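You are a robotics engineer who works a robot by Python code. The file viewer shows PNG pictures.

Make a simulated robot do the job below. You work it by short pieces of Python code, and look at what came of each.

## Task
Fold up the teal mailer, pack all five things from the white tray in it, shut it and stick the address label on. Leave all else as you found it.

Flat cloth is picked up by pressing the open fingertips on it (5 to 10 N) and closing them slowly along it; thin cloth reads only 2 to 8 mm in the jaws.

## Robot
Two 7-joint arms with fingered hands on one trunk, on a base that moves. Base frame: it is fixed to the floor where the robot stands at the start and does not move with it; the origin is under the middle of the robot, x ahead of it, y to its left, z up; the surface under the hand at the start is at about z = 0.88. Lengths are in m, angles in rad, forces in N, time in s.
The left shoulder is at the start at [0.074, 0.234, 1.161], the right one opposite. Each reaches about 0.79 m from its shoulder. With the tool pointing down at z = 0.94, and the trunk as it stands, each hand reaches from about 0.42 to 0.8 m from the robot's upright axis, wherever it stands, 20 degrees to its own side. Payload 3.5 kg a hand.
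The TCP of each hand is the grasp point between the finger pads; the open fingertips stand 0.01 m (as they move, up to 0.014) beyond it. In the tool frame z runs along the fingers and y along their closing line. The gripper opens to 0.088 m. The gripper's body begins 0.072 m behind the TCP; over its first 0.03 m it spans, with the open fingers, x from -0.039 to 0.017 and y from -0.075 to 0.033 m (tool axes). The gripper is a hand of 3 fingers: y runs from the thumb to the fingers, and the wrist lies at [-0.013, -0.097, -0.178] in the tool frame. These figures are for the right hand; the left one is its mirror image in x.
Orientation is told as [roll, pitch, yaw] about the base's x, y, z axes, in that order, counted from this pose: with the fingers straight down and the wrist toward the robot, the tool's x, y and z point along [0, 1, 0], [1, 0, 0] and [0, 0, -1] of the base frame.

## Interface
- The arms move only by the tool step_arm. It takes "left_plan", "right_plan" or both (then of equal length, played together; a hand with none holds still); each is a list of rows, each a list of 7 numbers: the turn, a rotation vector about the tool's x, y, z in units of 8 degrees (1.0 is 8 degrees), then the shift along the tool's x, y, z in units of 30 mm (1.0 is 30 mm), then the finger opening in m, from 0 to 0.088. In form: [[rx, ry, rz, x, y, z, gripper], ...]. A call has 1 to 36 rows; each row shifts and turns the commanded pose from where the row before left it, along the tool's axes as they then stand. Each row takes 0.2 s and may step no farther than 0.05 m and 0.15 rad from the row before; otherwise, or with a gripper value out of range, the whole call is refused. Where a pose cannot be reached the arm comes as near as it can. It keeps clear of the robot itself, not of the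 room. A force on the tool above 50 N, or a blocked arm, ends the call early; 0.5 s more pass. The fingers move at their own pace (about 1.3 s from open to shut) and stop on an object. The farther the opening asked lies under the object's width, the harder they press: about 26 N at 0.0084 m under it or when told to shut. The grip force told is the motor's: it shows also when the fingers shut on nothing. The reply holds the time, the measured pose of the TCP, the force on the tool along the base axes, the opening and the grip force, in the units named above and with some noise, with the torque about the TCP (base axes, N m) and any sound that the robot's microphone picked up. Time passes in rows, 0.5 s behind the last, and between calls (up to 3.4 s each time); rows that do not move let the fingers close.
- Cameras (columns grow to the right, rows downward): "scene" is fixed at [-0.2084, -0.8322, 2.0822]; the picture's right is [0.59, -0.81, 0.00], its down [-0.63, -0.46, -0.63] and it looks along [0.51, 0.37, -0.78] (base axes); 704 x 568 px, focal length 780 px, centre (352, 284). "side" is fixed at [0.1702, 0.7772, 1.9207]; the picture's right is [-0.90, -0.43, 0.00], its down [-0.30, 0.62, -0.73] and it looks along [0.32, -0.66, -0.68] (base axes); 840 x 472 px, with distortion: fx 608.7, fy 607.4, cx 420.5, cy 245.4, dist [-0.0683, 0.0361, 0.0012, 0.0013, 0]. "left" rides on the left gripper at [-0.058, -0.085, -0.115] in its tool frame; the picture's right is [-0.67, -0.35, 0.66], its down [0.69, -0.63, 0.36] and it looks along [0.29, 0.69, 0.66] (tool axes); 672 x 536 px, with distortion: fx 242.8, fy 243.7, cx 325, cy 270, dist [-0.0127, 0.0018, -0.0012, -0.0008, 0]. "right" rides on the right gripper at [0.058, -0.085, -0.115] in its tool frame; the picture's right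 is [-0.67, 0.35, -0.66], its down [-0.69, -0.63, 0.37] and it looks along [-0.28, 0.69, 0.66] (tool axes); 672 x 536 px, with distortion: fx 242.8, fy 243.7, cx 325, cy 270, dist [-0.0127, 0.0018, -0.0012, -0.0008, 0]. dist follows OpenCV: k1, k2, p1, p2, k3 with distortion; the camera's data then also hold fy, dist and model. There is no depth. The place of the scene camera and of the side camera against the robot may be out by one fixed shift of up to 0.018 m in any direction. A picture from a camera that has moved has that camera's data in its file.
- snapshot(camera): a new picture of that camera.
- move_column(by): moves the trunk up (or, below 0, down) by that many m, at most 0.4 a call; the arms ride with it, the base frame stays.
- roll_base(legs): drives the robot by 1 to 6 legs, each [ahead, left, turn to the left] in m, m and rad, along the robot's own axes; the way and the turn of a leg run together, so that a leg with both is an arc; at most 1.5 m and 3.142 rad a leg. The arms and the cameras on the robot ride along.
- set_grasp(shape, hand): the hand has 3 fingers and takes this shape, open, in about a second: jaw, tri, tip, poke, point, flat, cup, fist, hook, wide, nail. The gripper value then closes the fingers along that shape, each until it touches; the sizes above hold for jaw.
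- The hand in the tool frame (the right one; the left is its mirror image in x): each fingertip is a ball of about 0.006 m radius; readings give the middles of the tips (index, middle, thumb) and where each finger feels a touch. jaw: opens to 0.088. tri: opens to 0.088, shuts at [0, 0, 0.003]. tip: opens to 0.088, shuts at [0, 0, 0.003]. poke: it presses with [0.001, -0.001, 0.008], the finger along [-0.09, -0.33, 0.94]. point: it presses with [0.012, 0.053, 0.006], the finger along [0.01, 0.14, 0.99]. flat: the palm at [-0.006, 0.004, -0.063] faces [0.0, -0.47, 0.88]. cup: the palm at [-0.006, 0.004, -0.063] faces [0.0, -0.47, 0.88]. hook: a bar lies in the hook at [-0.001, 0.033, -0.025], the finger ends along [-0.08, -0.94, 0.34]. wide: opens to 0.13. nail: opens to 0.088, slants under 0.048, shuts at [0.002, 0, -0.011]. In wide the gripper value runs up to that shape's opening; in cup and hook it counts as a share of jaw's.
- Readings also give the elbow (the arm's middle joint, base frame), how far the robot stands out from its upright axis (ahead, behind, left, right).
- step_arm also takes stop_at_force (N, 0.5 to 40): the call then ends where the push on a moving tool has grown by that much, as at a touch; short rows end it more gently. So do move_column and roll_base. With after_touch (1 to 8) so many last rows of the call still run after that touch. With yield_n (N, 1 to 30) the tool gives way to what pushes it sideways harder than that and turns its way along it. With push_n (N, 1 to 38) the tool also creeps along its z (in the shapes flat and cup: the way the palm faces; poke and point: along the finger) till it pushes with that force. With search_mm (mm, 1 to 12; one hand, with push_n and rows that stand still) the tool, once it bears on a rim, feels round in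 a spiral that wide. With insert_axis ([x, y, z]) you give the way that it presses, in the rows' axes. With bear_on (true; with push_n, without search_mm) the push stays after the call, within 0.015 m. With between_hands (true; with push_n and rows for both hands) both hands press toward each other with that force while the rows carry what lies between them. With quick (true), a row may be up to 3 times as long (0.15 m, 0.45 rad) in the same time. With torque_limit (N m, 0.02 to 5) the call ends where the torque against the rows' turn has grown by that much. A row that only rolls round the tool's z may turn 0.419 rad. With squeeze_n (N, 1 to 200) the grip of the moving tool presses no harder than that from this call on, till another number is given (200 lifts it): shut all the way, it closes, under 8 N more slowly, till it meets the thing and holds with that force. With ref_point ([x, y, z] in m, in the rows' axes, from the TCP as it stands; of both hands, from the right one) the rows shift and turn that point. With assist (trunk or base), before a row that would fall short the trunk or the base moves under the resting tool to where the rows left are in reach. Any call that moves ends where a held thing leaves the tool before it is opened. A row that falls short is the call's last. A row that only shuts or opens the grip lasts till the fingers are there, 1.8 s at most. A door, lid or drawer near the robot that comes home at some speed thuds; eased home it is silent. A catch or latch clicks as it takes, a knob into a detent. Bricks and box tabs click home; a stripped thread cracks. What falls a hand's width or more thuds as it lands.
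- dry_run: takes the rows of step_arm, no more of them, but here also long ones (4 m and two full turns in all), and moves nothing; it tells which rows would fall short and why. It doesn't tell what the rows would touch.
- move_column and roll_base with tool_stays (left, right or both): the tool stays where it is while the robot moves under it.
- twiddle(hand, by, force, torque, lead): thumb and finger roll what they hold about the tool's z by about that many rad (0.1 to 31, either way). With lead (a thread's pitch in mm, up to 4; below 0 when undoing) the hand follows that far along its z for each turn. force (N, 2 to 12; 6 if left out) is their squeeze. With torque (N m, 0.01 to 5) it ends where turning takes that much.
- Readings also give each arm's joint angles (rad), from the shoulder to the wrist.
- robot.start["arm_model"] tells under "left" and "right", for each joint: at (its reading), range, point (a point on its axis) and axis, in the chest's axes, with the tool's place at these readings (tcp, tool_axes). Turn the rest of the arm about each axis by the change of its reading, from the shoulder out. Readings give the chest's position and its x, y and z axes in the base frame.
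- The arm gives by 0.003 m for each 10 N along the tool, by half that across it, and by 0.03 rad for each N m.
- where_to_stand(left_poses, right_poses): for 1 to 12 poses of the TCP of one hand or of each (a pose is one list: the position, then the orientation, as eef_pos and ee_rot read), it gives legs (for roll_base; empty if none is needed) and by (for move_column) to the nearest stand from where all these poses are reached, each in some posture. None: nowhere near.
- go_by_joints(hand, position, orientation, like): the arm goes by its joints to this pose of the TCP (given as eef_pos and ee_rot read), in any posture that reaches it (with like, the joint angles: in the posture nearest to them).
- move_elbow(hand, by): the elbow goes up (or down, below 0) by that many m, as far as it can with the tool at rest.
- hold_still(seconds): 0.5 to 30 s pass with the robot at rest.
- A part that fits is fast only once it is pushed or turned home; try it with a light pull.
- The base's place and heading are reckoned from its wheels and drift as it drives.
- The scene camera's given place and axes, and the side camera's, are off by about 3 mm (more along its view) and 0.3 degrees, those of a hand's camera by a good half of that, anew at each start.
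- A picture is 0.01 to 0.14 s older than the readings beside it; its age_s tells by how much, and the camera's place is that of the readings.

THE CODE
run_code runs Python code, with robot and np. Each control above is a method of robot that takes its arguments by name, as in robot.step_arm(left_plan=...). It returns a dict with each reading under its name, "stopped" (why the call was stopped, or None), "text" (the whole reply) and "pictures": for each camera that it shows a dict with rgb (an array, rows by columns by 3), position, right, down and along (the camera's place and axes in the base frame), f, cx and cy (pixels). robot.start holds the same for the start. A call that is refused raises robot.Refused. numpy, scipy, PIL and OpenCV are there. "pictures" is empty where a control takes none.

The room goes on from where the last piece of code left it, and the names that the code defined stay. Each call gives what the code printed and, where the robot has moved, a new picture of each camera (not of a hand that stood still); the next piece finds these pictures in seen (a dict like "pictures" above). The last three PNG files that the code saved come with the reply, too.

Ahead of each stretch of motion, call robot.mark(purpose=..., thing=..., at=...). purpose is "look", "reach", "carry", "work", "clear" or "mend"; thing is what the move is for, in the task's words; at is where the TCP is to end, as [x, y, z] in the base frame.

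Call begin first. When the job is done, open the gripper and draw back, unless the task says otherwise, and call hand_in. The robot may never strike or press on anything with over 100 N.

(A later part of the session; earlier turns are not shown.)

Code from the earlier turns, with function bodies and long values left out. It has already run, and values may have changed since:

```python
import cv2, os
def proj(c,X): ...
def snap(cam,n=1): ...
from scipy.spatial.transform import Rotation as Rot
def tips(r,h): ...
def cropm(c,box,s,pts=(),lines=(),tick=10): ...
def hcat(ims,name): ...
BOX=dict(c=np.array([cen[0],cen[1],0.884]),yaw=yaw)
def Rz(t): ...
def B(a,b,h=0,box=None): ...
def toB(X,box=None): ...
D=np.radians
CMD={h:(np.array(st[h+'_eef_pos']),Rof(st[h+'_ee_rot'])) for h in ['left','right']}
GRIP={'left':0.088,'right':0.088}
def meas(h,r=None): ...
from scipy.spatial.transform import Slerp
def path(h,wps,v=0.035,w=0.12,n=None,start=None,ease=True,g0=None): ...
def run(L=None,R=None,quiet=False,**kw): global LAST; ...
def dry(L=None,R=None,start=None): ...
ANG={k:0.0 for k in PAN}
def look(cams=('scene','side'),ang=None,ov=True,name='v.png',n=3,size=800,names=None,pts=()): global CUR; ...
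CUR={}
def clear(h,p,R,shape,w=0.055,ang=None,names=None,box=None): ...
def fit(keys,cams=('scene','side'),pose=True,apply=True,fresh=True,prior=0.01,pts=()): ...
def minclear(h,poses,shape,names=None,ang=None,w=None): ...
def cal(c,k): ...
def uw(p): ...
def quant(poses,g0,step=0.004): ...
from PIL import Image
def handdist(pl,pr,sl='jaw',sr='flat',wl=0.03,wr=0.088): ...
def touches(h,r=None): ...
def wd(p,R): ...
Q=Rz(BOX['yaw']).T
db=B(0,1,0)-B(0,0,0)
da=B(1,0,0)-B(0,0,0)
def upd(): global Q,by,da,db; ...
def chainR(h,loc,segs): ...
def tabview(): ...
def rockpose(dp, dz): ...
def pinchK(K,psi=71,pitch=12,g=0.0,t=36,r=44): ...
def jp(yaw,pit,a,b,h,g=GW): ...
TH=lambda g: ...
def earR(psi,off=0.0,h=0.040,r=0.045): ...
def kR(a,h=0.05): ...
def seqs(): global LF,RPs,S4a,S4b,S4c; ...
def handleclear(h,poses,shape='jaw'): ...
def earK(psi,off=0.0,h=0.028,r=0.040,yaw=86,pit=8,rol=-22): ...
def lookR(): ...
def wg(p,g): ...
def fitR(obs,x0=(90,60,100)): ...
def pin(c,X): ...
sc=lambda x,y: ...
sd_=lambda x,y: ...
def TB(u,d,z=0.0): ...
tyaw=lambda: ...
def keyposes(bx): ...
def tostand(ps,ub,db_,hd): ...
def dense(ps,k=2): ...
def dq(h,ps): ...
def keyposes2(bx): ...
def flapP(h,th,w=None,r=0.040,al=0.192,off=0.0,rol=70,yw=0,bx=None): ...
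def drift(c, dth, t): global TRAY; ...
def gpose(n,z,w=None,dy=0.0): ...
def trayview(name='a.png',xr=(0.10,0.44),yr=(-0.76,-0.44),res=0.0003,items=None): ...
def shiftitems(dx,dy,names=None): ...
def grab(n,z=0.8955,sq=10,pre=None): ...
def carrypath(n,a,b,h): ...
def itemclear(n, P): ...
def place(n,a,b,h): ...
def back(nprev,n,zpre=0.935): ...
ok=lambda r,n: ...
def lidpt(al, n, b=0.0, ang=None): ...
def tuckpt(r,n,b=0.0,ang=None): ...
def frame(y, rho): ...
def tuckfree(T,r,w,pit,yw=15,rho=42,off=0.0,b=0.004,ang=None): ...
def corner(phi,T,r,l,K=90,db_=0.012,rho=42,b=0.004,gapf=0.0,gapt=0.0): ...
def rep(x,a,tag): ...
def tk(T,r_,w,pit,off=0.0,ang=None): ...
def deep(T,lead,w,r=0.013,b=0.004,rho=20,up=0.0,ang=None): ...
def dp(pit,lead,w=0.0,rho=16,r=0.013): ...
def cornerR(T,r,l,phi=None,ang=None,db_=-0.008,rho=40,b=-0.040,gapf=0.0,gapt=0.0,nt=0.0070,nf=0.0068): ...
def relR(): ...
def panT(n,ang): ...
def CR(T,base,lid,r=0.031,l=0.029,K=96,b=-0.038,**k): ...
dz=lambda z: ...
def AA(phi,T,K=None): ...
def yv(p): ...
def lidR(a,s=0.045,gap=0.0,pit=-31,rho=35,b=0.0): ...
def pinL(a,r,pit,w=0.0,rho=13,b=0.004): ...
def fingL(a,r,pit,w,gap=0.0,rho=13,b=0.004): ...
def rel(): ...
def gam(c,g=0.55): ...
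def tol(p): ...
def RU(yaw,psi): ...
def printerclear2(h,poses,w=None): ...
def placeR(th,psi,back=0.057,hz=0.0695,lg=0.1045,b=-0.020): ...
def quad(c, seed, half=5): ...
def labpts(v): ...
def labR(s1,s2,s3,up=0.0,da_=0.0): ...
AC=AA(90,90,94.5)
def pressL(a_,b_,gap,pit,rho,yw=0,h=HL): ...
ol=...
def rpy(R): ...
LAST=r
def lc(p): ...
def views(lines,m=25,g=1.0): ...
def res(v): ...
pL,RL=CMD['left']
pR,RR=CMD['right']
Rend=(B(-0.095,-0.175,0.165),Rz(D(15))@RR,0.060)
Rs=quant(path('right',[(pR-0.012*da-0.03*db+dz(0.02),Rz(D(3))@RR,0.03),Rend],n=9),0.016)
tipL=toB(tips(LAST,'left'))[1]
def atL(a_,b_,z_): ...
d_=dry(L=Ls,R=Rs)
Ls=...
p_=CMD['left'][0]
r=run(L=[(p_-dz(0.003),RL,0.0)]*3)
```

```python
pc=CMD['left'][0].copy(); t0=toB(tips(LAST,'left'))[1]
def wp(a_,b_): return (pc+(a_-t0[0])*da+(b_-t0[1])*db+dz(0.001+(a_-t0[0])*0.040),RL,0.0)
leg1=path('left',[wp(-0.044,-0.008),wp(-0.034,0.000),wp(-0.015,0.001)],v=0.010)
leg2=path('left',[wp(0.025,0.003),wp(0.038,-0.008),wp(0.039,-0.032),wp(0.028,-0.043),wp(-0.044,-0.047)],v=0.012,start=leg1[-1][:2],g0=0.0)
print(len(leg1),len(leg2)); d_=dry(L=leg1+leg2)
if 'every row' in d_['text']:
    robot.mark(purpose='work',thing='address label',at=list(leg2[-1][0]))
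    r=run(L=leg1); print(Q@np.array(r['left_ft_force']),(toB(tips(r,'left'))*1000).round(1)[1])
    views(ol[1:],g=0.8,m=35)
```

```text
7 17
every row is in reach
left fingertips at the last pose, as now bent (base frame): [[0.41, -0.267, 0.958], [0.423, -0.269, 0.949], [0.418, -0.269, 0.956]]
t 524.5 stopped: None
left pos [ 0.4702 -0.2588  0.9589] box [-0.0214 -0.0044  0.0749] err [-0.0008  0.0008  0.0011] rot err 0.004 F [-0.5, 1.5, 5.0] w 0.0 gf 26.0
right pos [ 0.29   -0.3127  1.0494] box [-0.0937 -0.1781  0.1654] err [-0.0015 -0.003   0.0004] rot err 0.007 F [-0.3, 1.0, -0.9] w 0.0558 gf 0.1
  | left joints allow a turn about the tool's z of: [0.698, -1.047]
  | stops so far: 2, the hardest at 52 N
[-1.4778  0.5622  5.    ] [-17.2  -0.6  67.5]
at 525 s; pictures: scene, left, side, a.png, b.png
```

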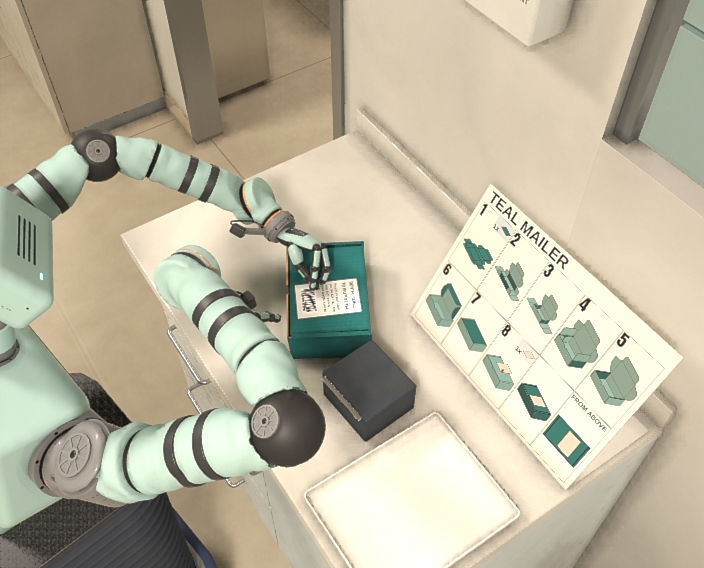

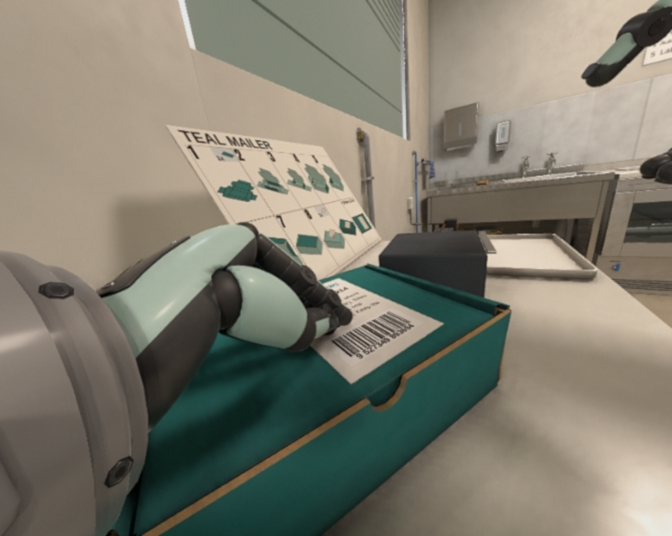

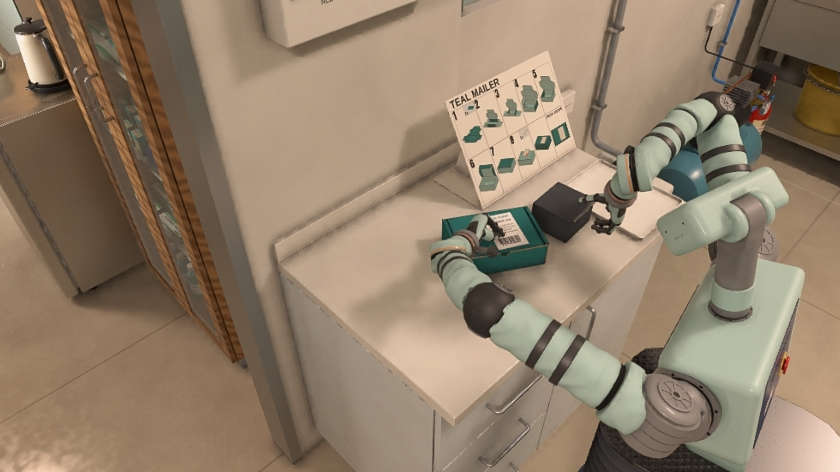

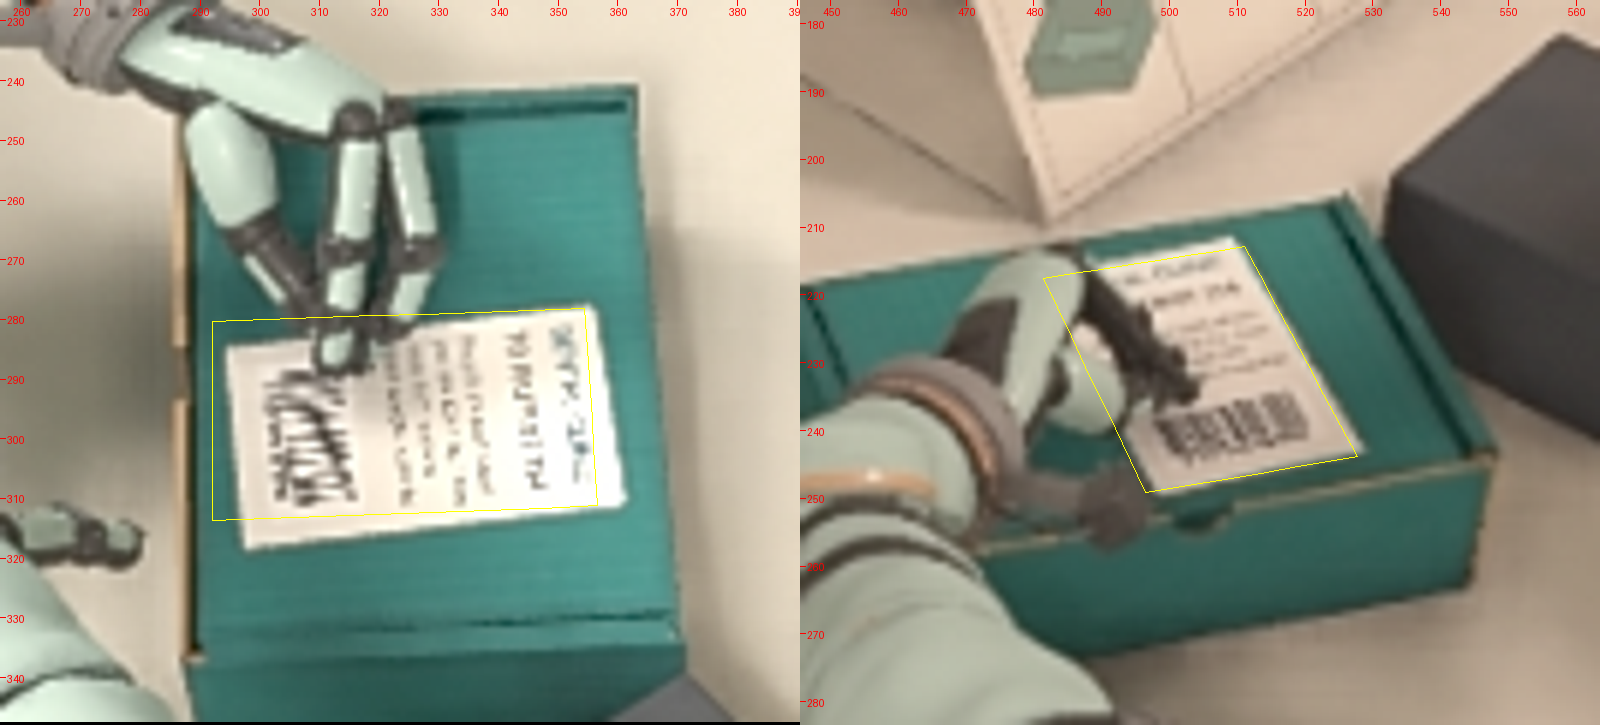

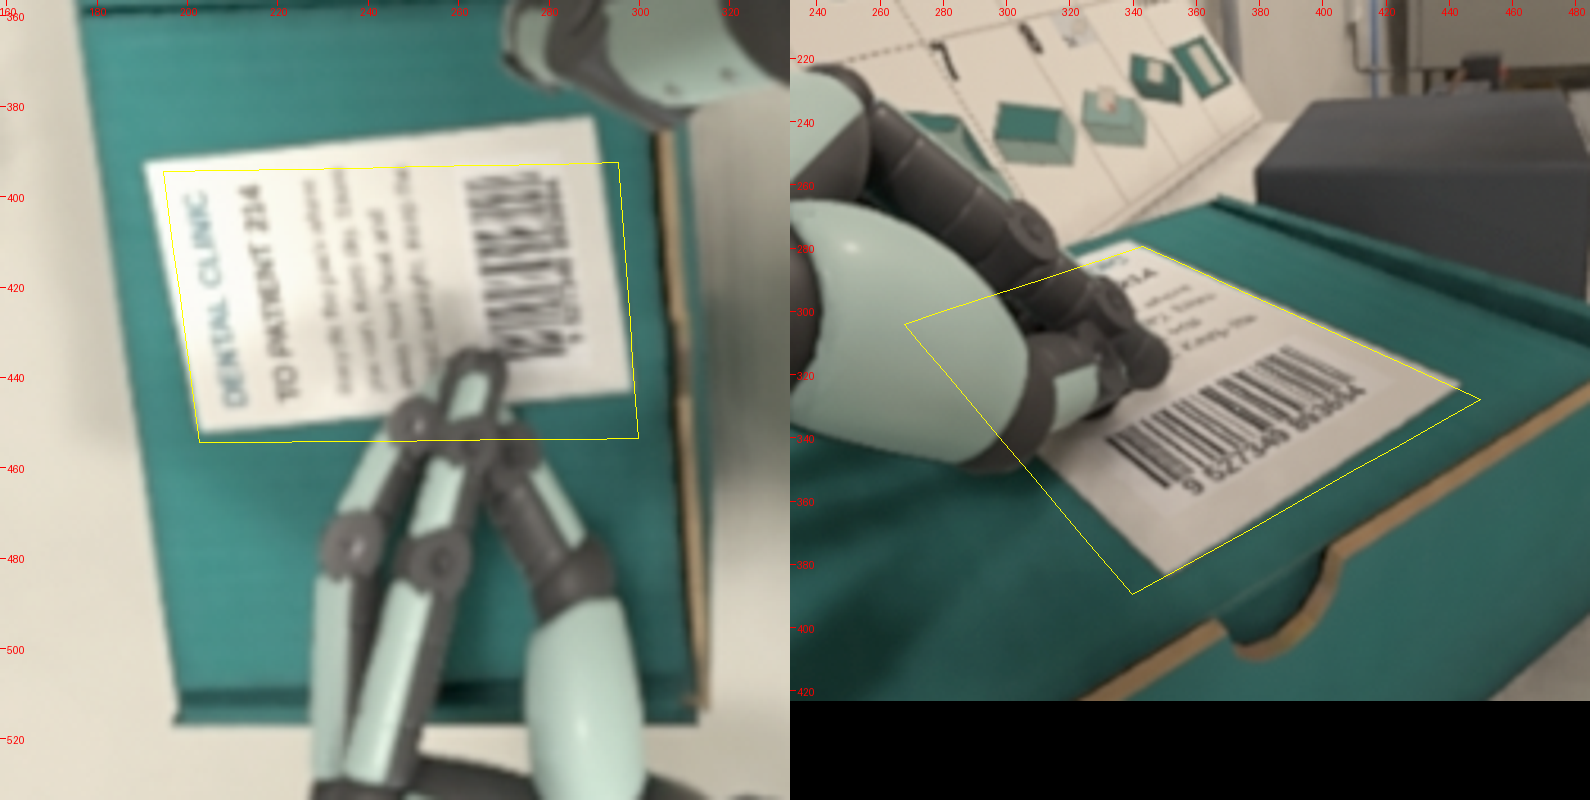

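```python
def wq(a_,b_,z_=0.0): p=wp(a_,b_); return (p[0]+dz(z_),p[1],0.0)
leg2=path('left',[wq(0.030,0.003,0.0002),wq(0.044,-0.006,0.0012),wq(0.046,-0.032,0.0018),wq(0.035,-0.044,-0.0003),wq(-0.040,-0.049,-0.0005)],v=0.012)
Lend=(B(-0.075,0.175,0.185),Rz(D(12))@frame(yv(28),28),0.080)
pe=leg2[-1][0]
out=quant(path('left',[(pe+dz(0.022)+0.004*db,RL,0.0),(pe+dz(0.07)+0.06*db-0.01*da,Slerp([0,1],Rot.from_matrix([RL,Lend[1]]))(0.35).as_matrix(),0.03),Lend],start=leg2[-1][:2],g0=0.0,v=0.032),0.0)
print(minclear('left',out[1:],'jaw',names=['lid','F','oL'],ang=AC),min(handdist(p,CMD['right'],'jaw','jaw',p[2],0.06)[0] for p in leg2+out))
d_=dry(L=leg2+out)
if 'every row' in d_['text']:
    robot.mark(purpose='work',thing='address label',at=list(pe))
    r=run(L=leg2,quiet=True); print(r['stopped'],Q@np.array(r['left_ft_force']),(toB(tips(r,'left'))*1000).round(1)[1])
    robot.mark(purpose='clear',thing='teal mailer',at=list(Lend[0]))
    r=run(L=out)
    ANG.update(K=93,lid=88)
    fit(['K','lid'],cams=('scene','side','right')); upd()
    look(('scene','side','right'),name='a.png',size=650,ov=False)
```

```text
(24.0, 'lid', 'sphere', 28, 'row', 0) 125.6
every row is in reach
left fingertips at the last pose, as now bent (base frame): [[0.57, -0.107, 1.067], [0.583, -0.101, 1.063], [0.578, -0.104, 1.068]]
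None [ 3.9831 -1.4475  8.6   ] [-38.3 -53.2  69.6]
t 531.1 stopped: None
left pos [ 0.5776 -0.1047  1.0702] box [-0.0727  0.1762  0.1862] err [ 0.0024 -0.001   0.0012] rot err 0.009 F [-0.5, 0.3, -1.0] w 0.0788 gf 0.0
right pos [ 0.2906 -0.3124  1.0482] box [-0.0935 -0.1774  0.1642] err [-0.0009 -0.0027 -0.0008] rot err 0.006 F [-0.1, 0.4, 1.1] w 0.0558 gf 0.1
  | left joints allow a turn about the tool's z of: [1.222, -0.524]
  | stops so far: 2, the hardest at 52 N
box [ 0.4597 -0.2313  0.884 ] -57.05 {'K': (np.float64(95.0), np.float64(2.1)), 'lid': (np.float64(89.1), np.float64(99.5))}
at 531 s; pictures: scene, left, side, a.png
```

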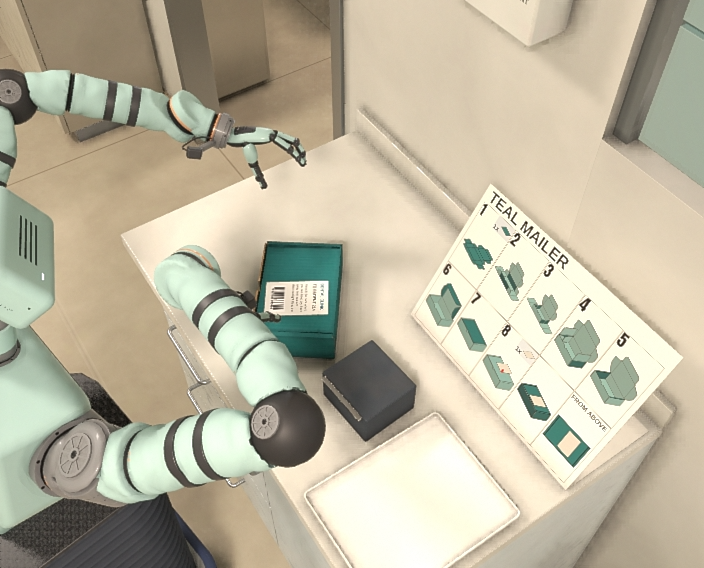

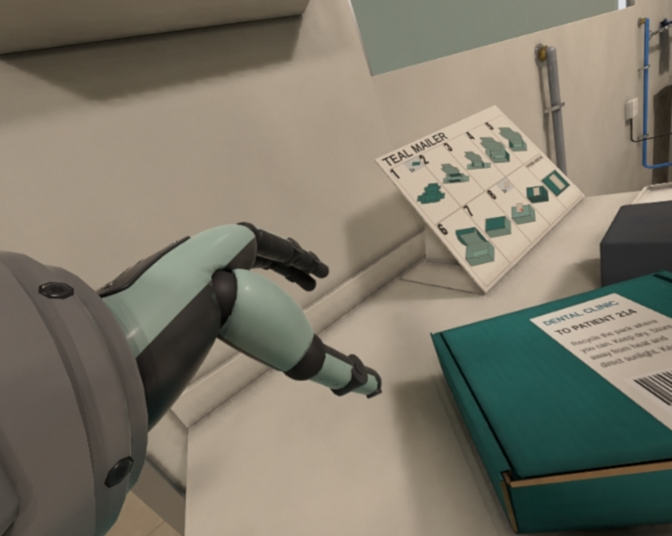

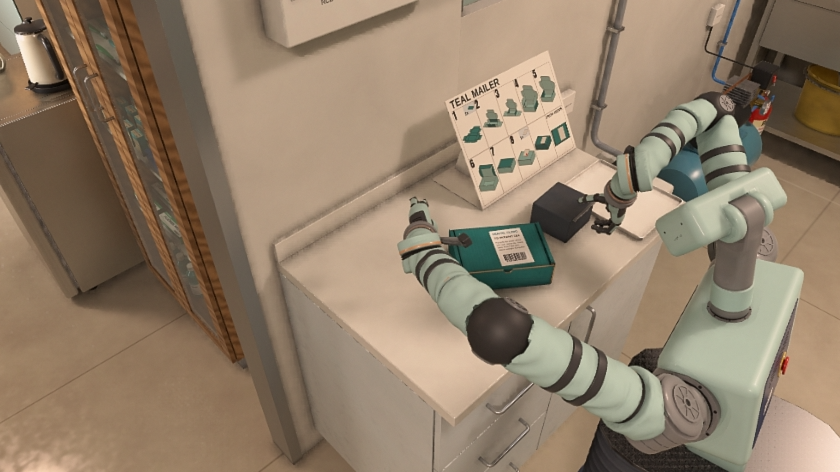

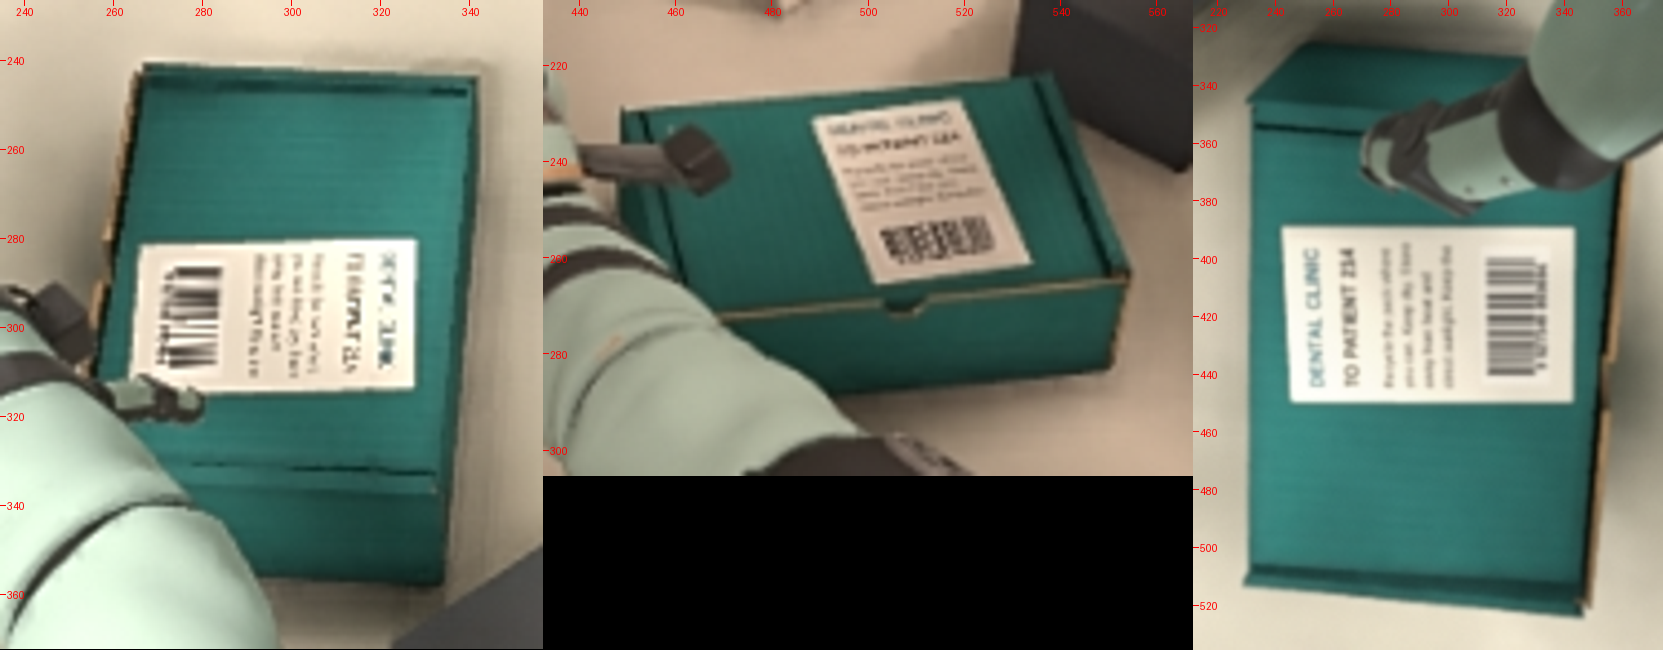

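```python
pR,RR=CMD['right']
Rend=(pR+np.array([-0.035,-0.085,0.05]),Rz(D(10))@RR,0.088)
Rs=quant(path('right',[Rend],n=6),GRIP['right'])
d_=dry(R=Rs)
if 'every row' in d_['text']:
    robot.mark(purpose='clear',thing='teal mailer',at=list(Rend[0]))
    r=run(R=Rs)
fit(['K'],cams=('scene','side','right')); upd()
print('corners on table (u,d)',[np.round(uw(B(a_,b_)),3).tolist() for a_ in (-0.079,0.074) for b_ in (-0.111,0.111)])
for h in ('left','right'): print(h,min(x[0] for x in clear(h,*meas(h),'jaw',w=0.08,names=['lid','F','oL','oR']).values()))
def orthoBox(c,h=0.065,res=0.0004):
    A,Bb=np.meshgrid(np.arange(0.10,-0.10,-res),np.arange(0.135,-0.135,-res),indexing='ij')
    X=BOX['c']+np.stack([A,Bb,np.full_like(A,h)],-1)@Rz(BOX['yaw']).T; uv=proj(c,X).astype(np.float32)
    im=Image.fromarray(cv2.remap(c['rgb'],uv[...,0],uv[...,1],cv2.INTER_CUBIC)); return im
ims=[]
for k in ('scene','side','right'):
    CUR[k]=cal(snap(k,5),k); im=orthoBox(CUR[k]); ims.append(im)
    g=np.array(im).astype(int); m=((g[...,0]>150)&(g[...,1]>130)).astype(np.uint8); m[:60]=0; m[-45:]=0; m[:,:110]=0; m[:,-110:]=0
    m=cv2.morphologyEx(m,cv2.MORPH_OPEN,np.ones((11,11),np.uint8)); m=cv2.morphologyEx(m,cv2.MORPH_CLOSE,np.ones((25,25),np.uint8)); cs_,_=cv2.findContours(m,cv2.RETR_EXTERNAL,cv2.CHAIN_APPROX_SIMPLE); (x,y),(w,h_),an=cv2.minAreaRect(max(cs_,key=cv2.contourArea))
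    print(k,'label centre a,b mm',round(100-y*0.4,1),round(135-x*0.4,1),'size',round(w*0.4),round(h_*0.4),'angle',round(an,1))
hcat(ims,'a.png')
CUR['left']=cal(snap('left',4),'left')
hcat([cropm(gam(CUR['side'],0.7),(435,205,570,305),6.5,tick=20),cropm(gam(CUR['left'],0.7),(420,255,672,536),2.6,tick=40)],'b.png')
```

```text
every row is in reach
right fingertips at the last pose, as now bent (base frame): [[0.236, -0.41, 1.071], [0.236, -0.396, 1.068], [0.277, -0.393, 1.125]]
t 532.8 stopped: None
left pos [ 0.5773 -0.105   1.0701] box [-0.0421  0.1674  0.1861] err [ 0.0021 -0.0013  0.0011] rot err 0.008 F [-0.8, 0.2, -0.2] w 0.0796 gf 0.1
right pos [ 0.2547 -0.3984  1.0989] box [ 0.0287 -0.2629  0.2149] err [-0.0018 -0.0037 -0.0001] rot err 0.011 F [0.2, 0.4, 0.3] w 0.0817 gf 0.1
  | right joints allow a turn about the tool's z of: [1.92, -0.524]
  | stops so far: 2, the hardest at 52 N
box [ 0.4599 -0.2315  0.884 ] -56.89 {'K': (np.float64(94.7), np.float64(2.9))}
corners on table (u,d) [[0.407, 0.078], [0.231, 0.212], [0.5, 0.199], [0.323, 0.334]]
left 102.4
right 201.1
scene label centre a,b mm -3.0 -24.9 size 116 78 angle 84.9
side label centre a,b mm -4.7 -23.3 size 118 76 angle 86.9
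right label centre a,b mm -4.2 -26.8 size 115 77 angle 85.4
at 533 s; pictures: scene, right, side, b.png
```

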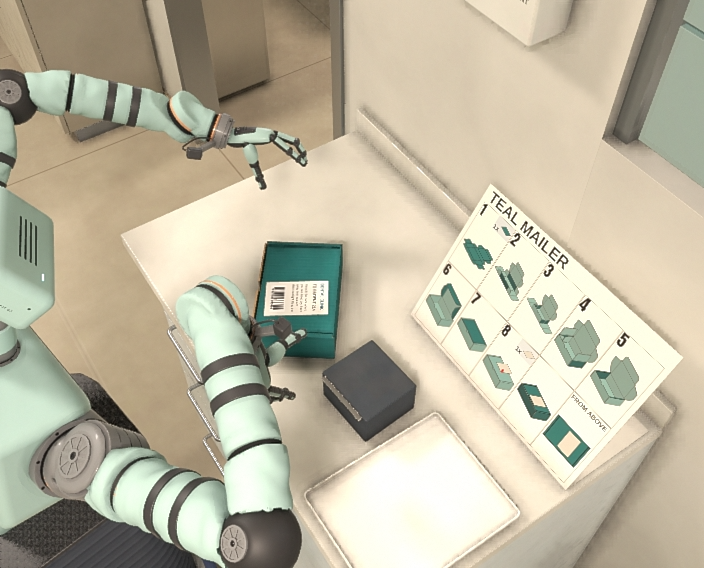

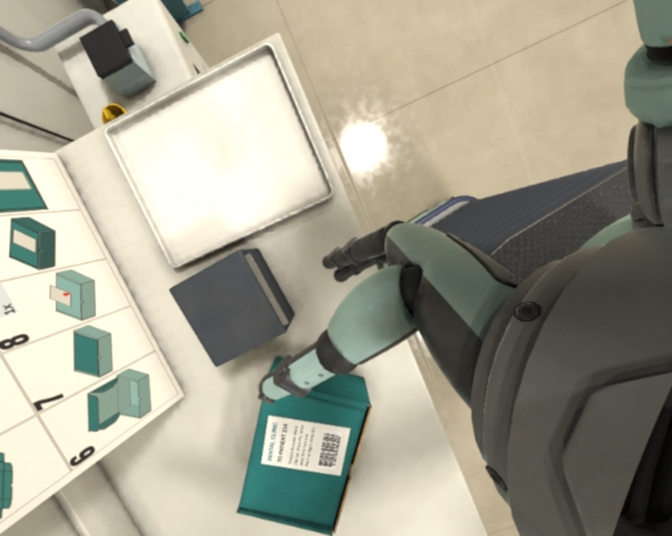

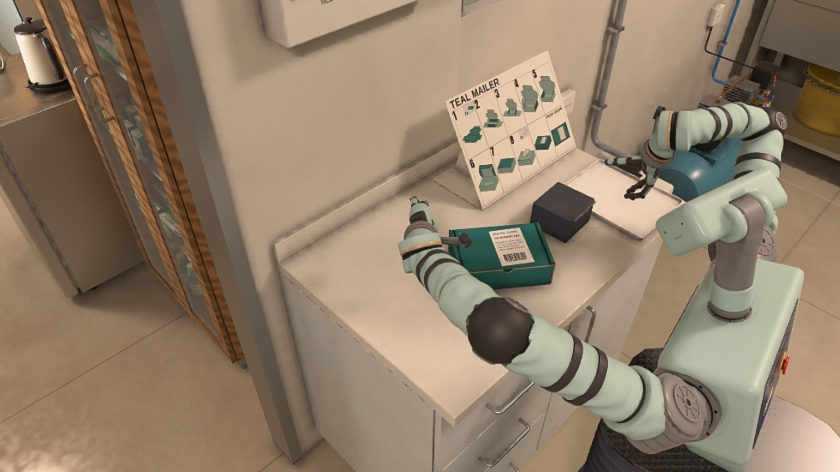

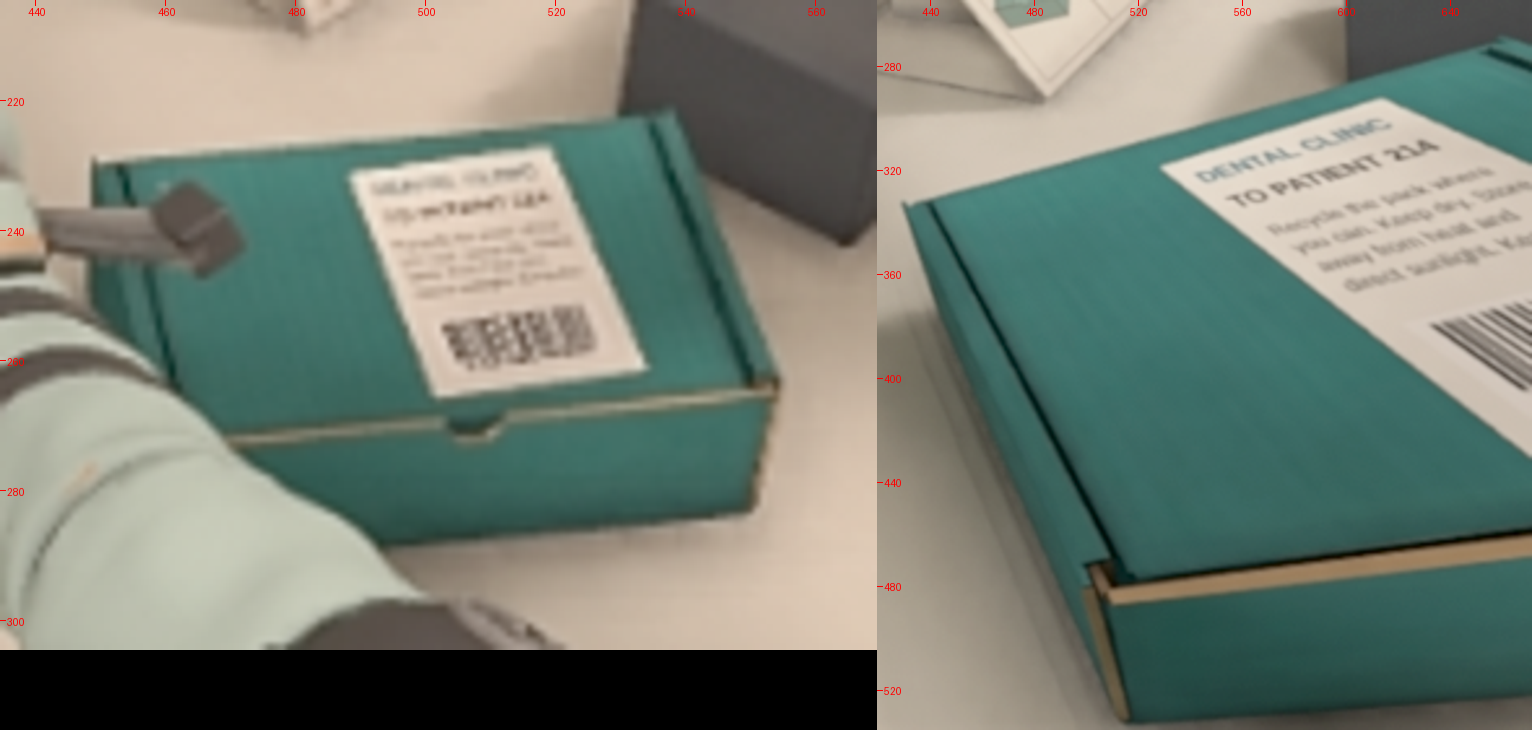

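```python
s0=robot.start['pictures']; rows=[]
for k in ('scene','side'):
    a=s0[k]['rgb']; b=snap(k,3)['rgb']; im=np.hstack([a,b]); rows.append(im)
Image.fromarray(rows[0]).save('a.png'); Image.fromarray(rows[1]).save('b.png')
```

```text
at 533 s; pictures: a.png, b.png
```

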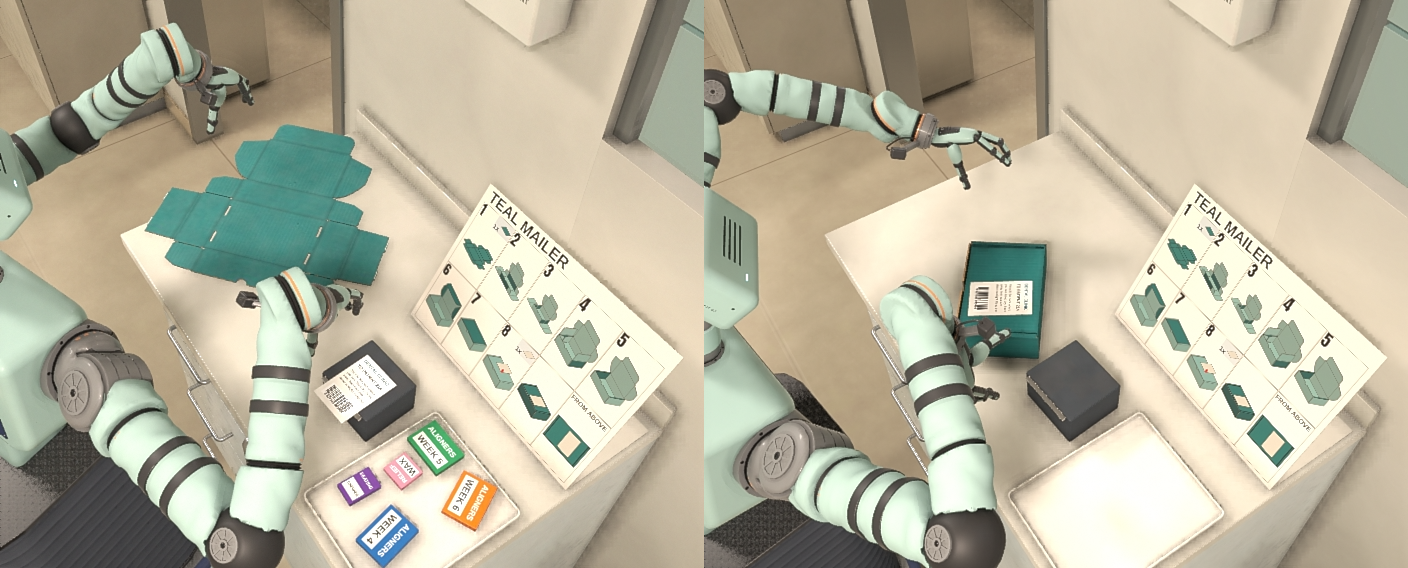

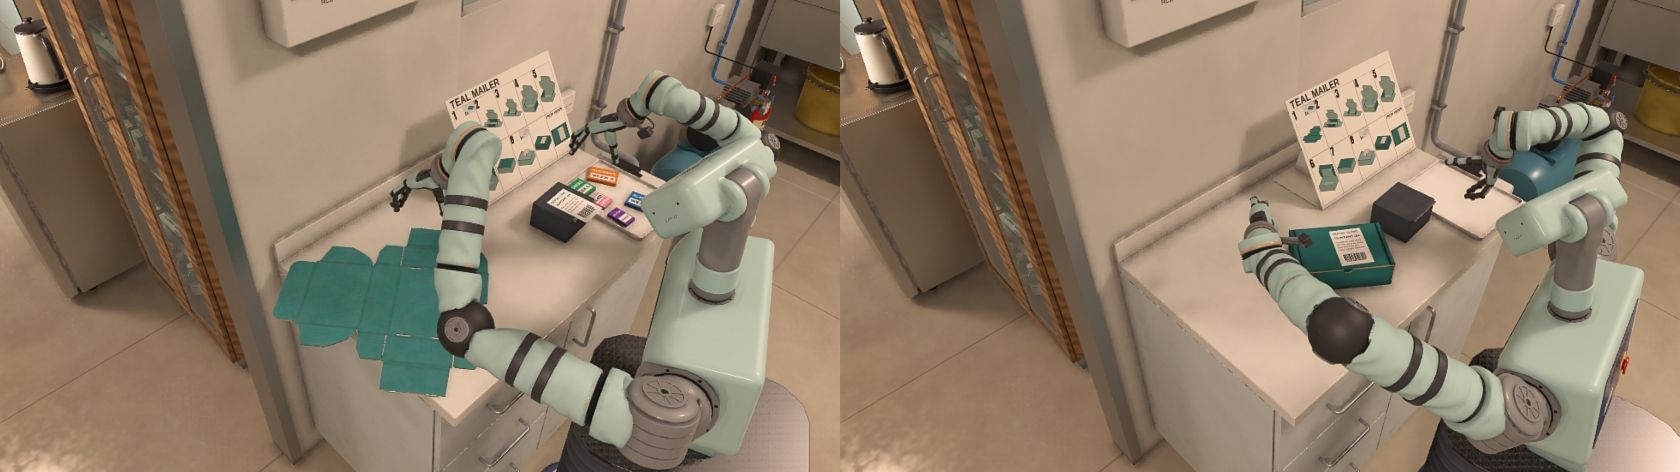

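Request:
hand_in()

```text
Handed in.
```

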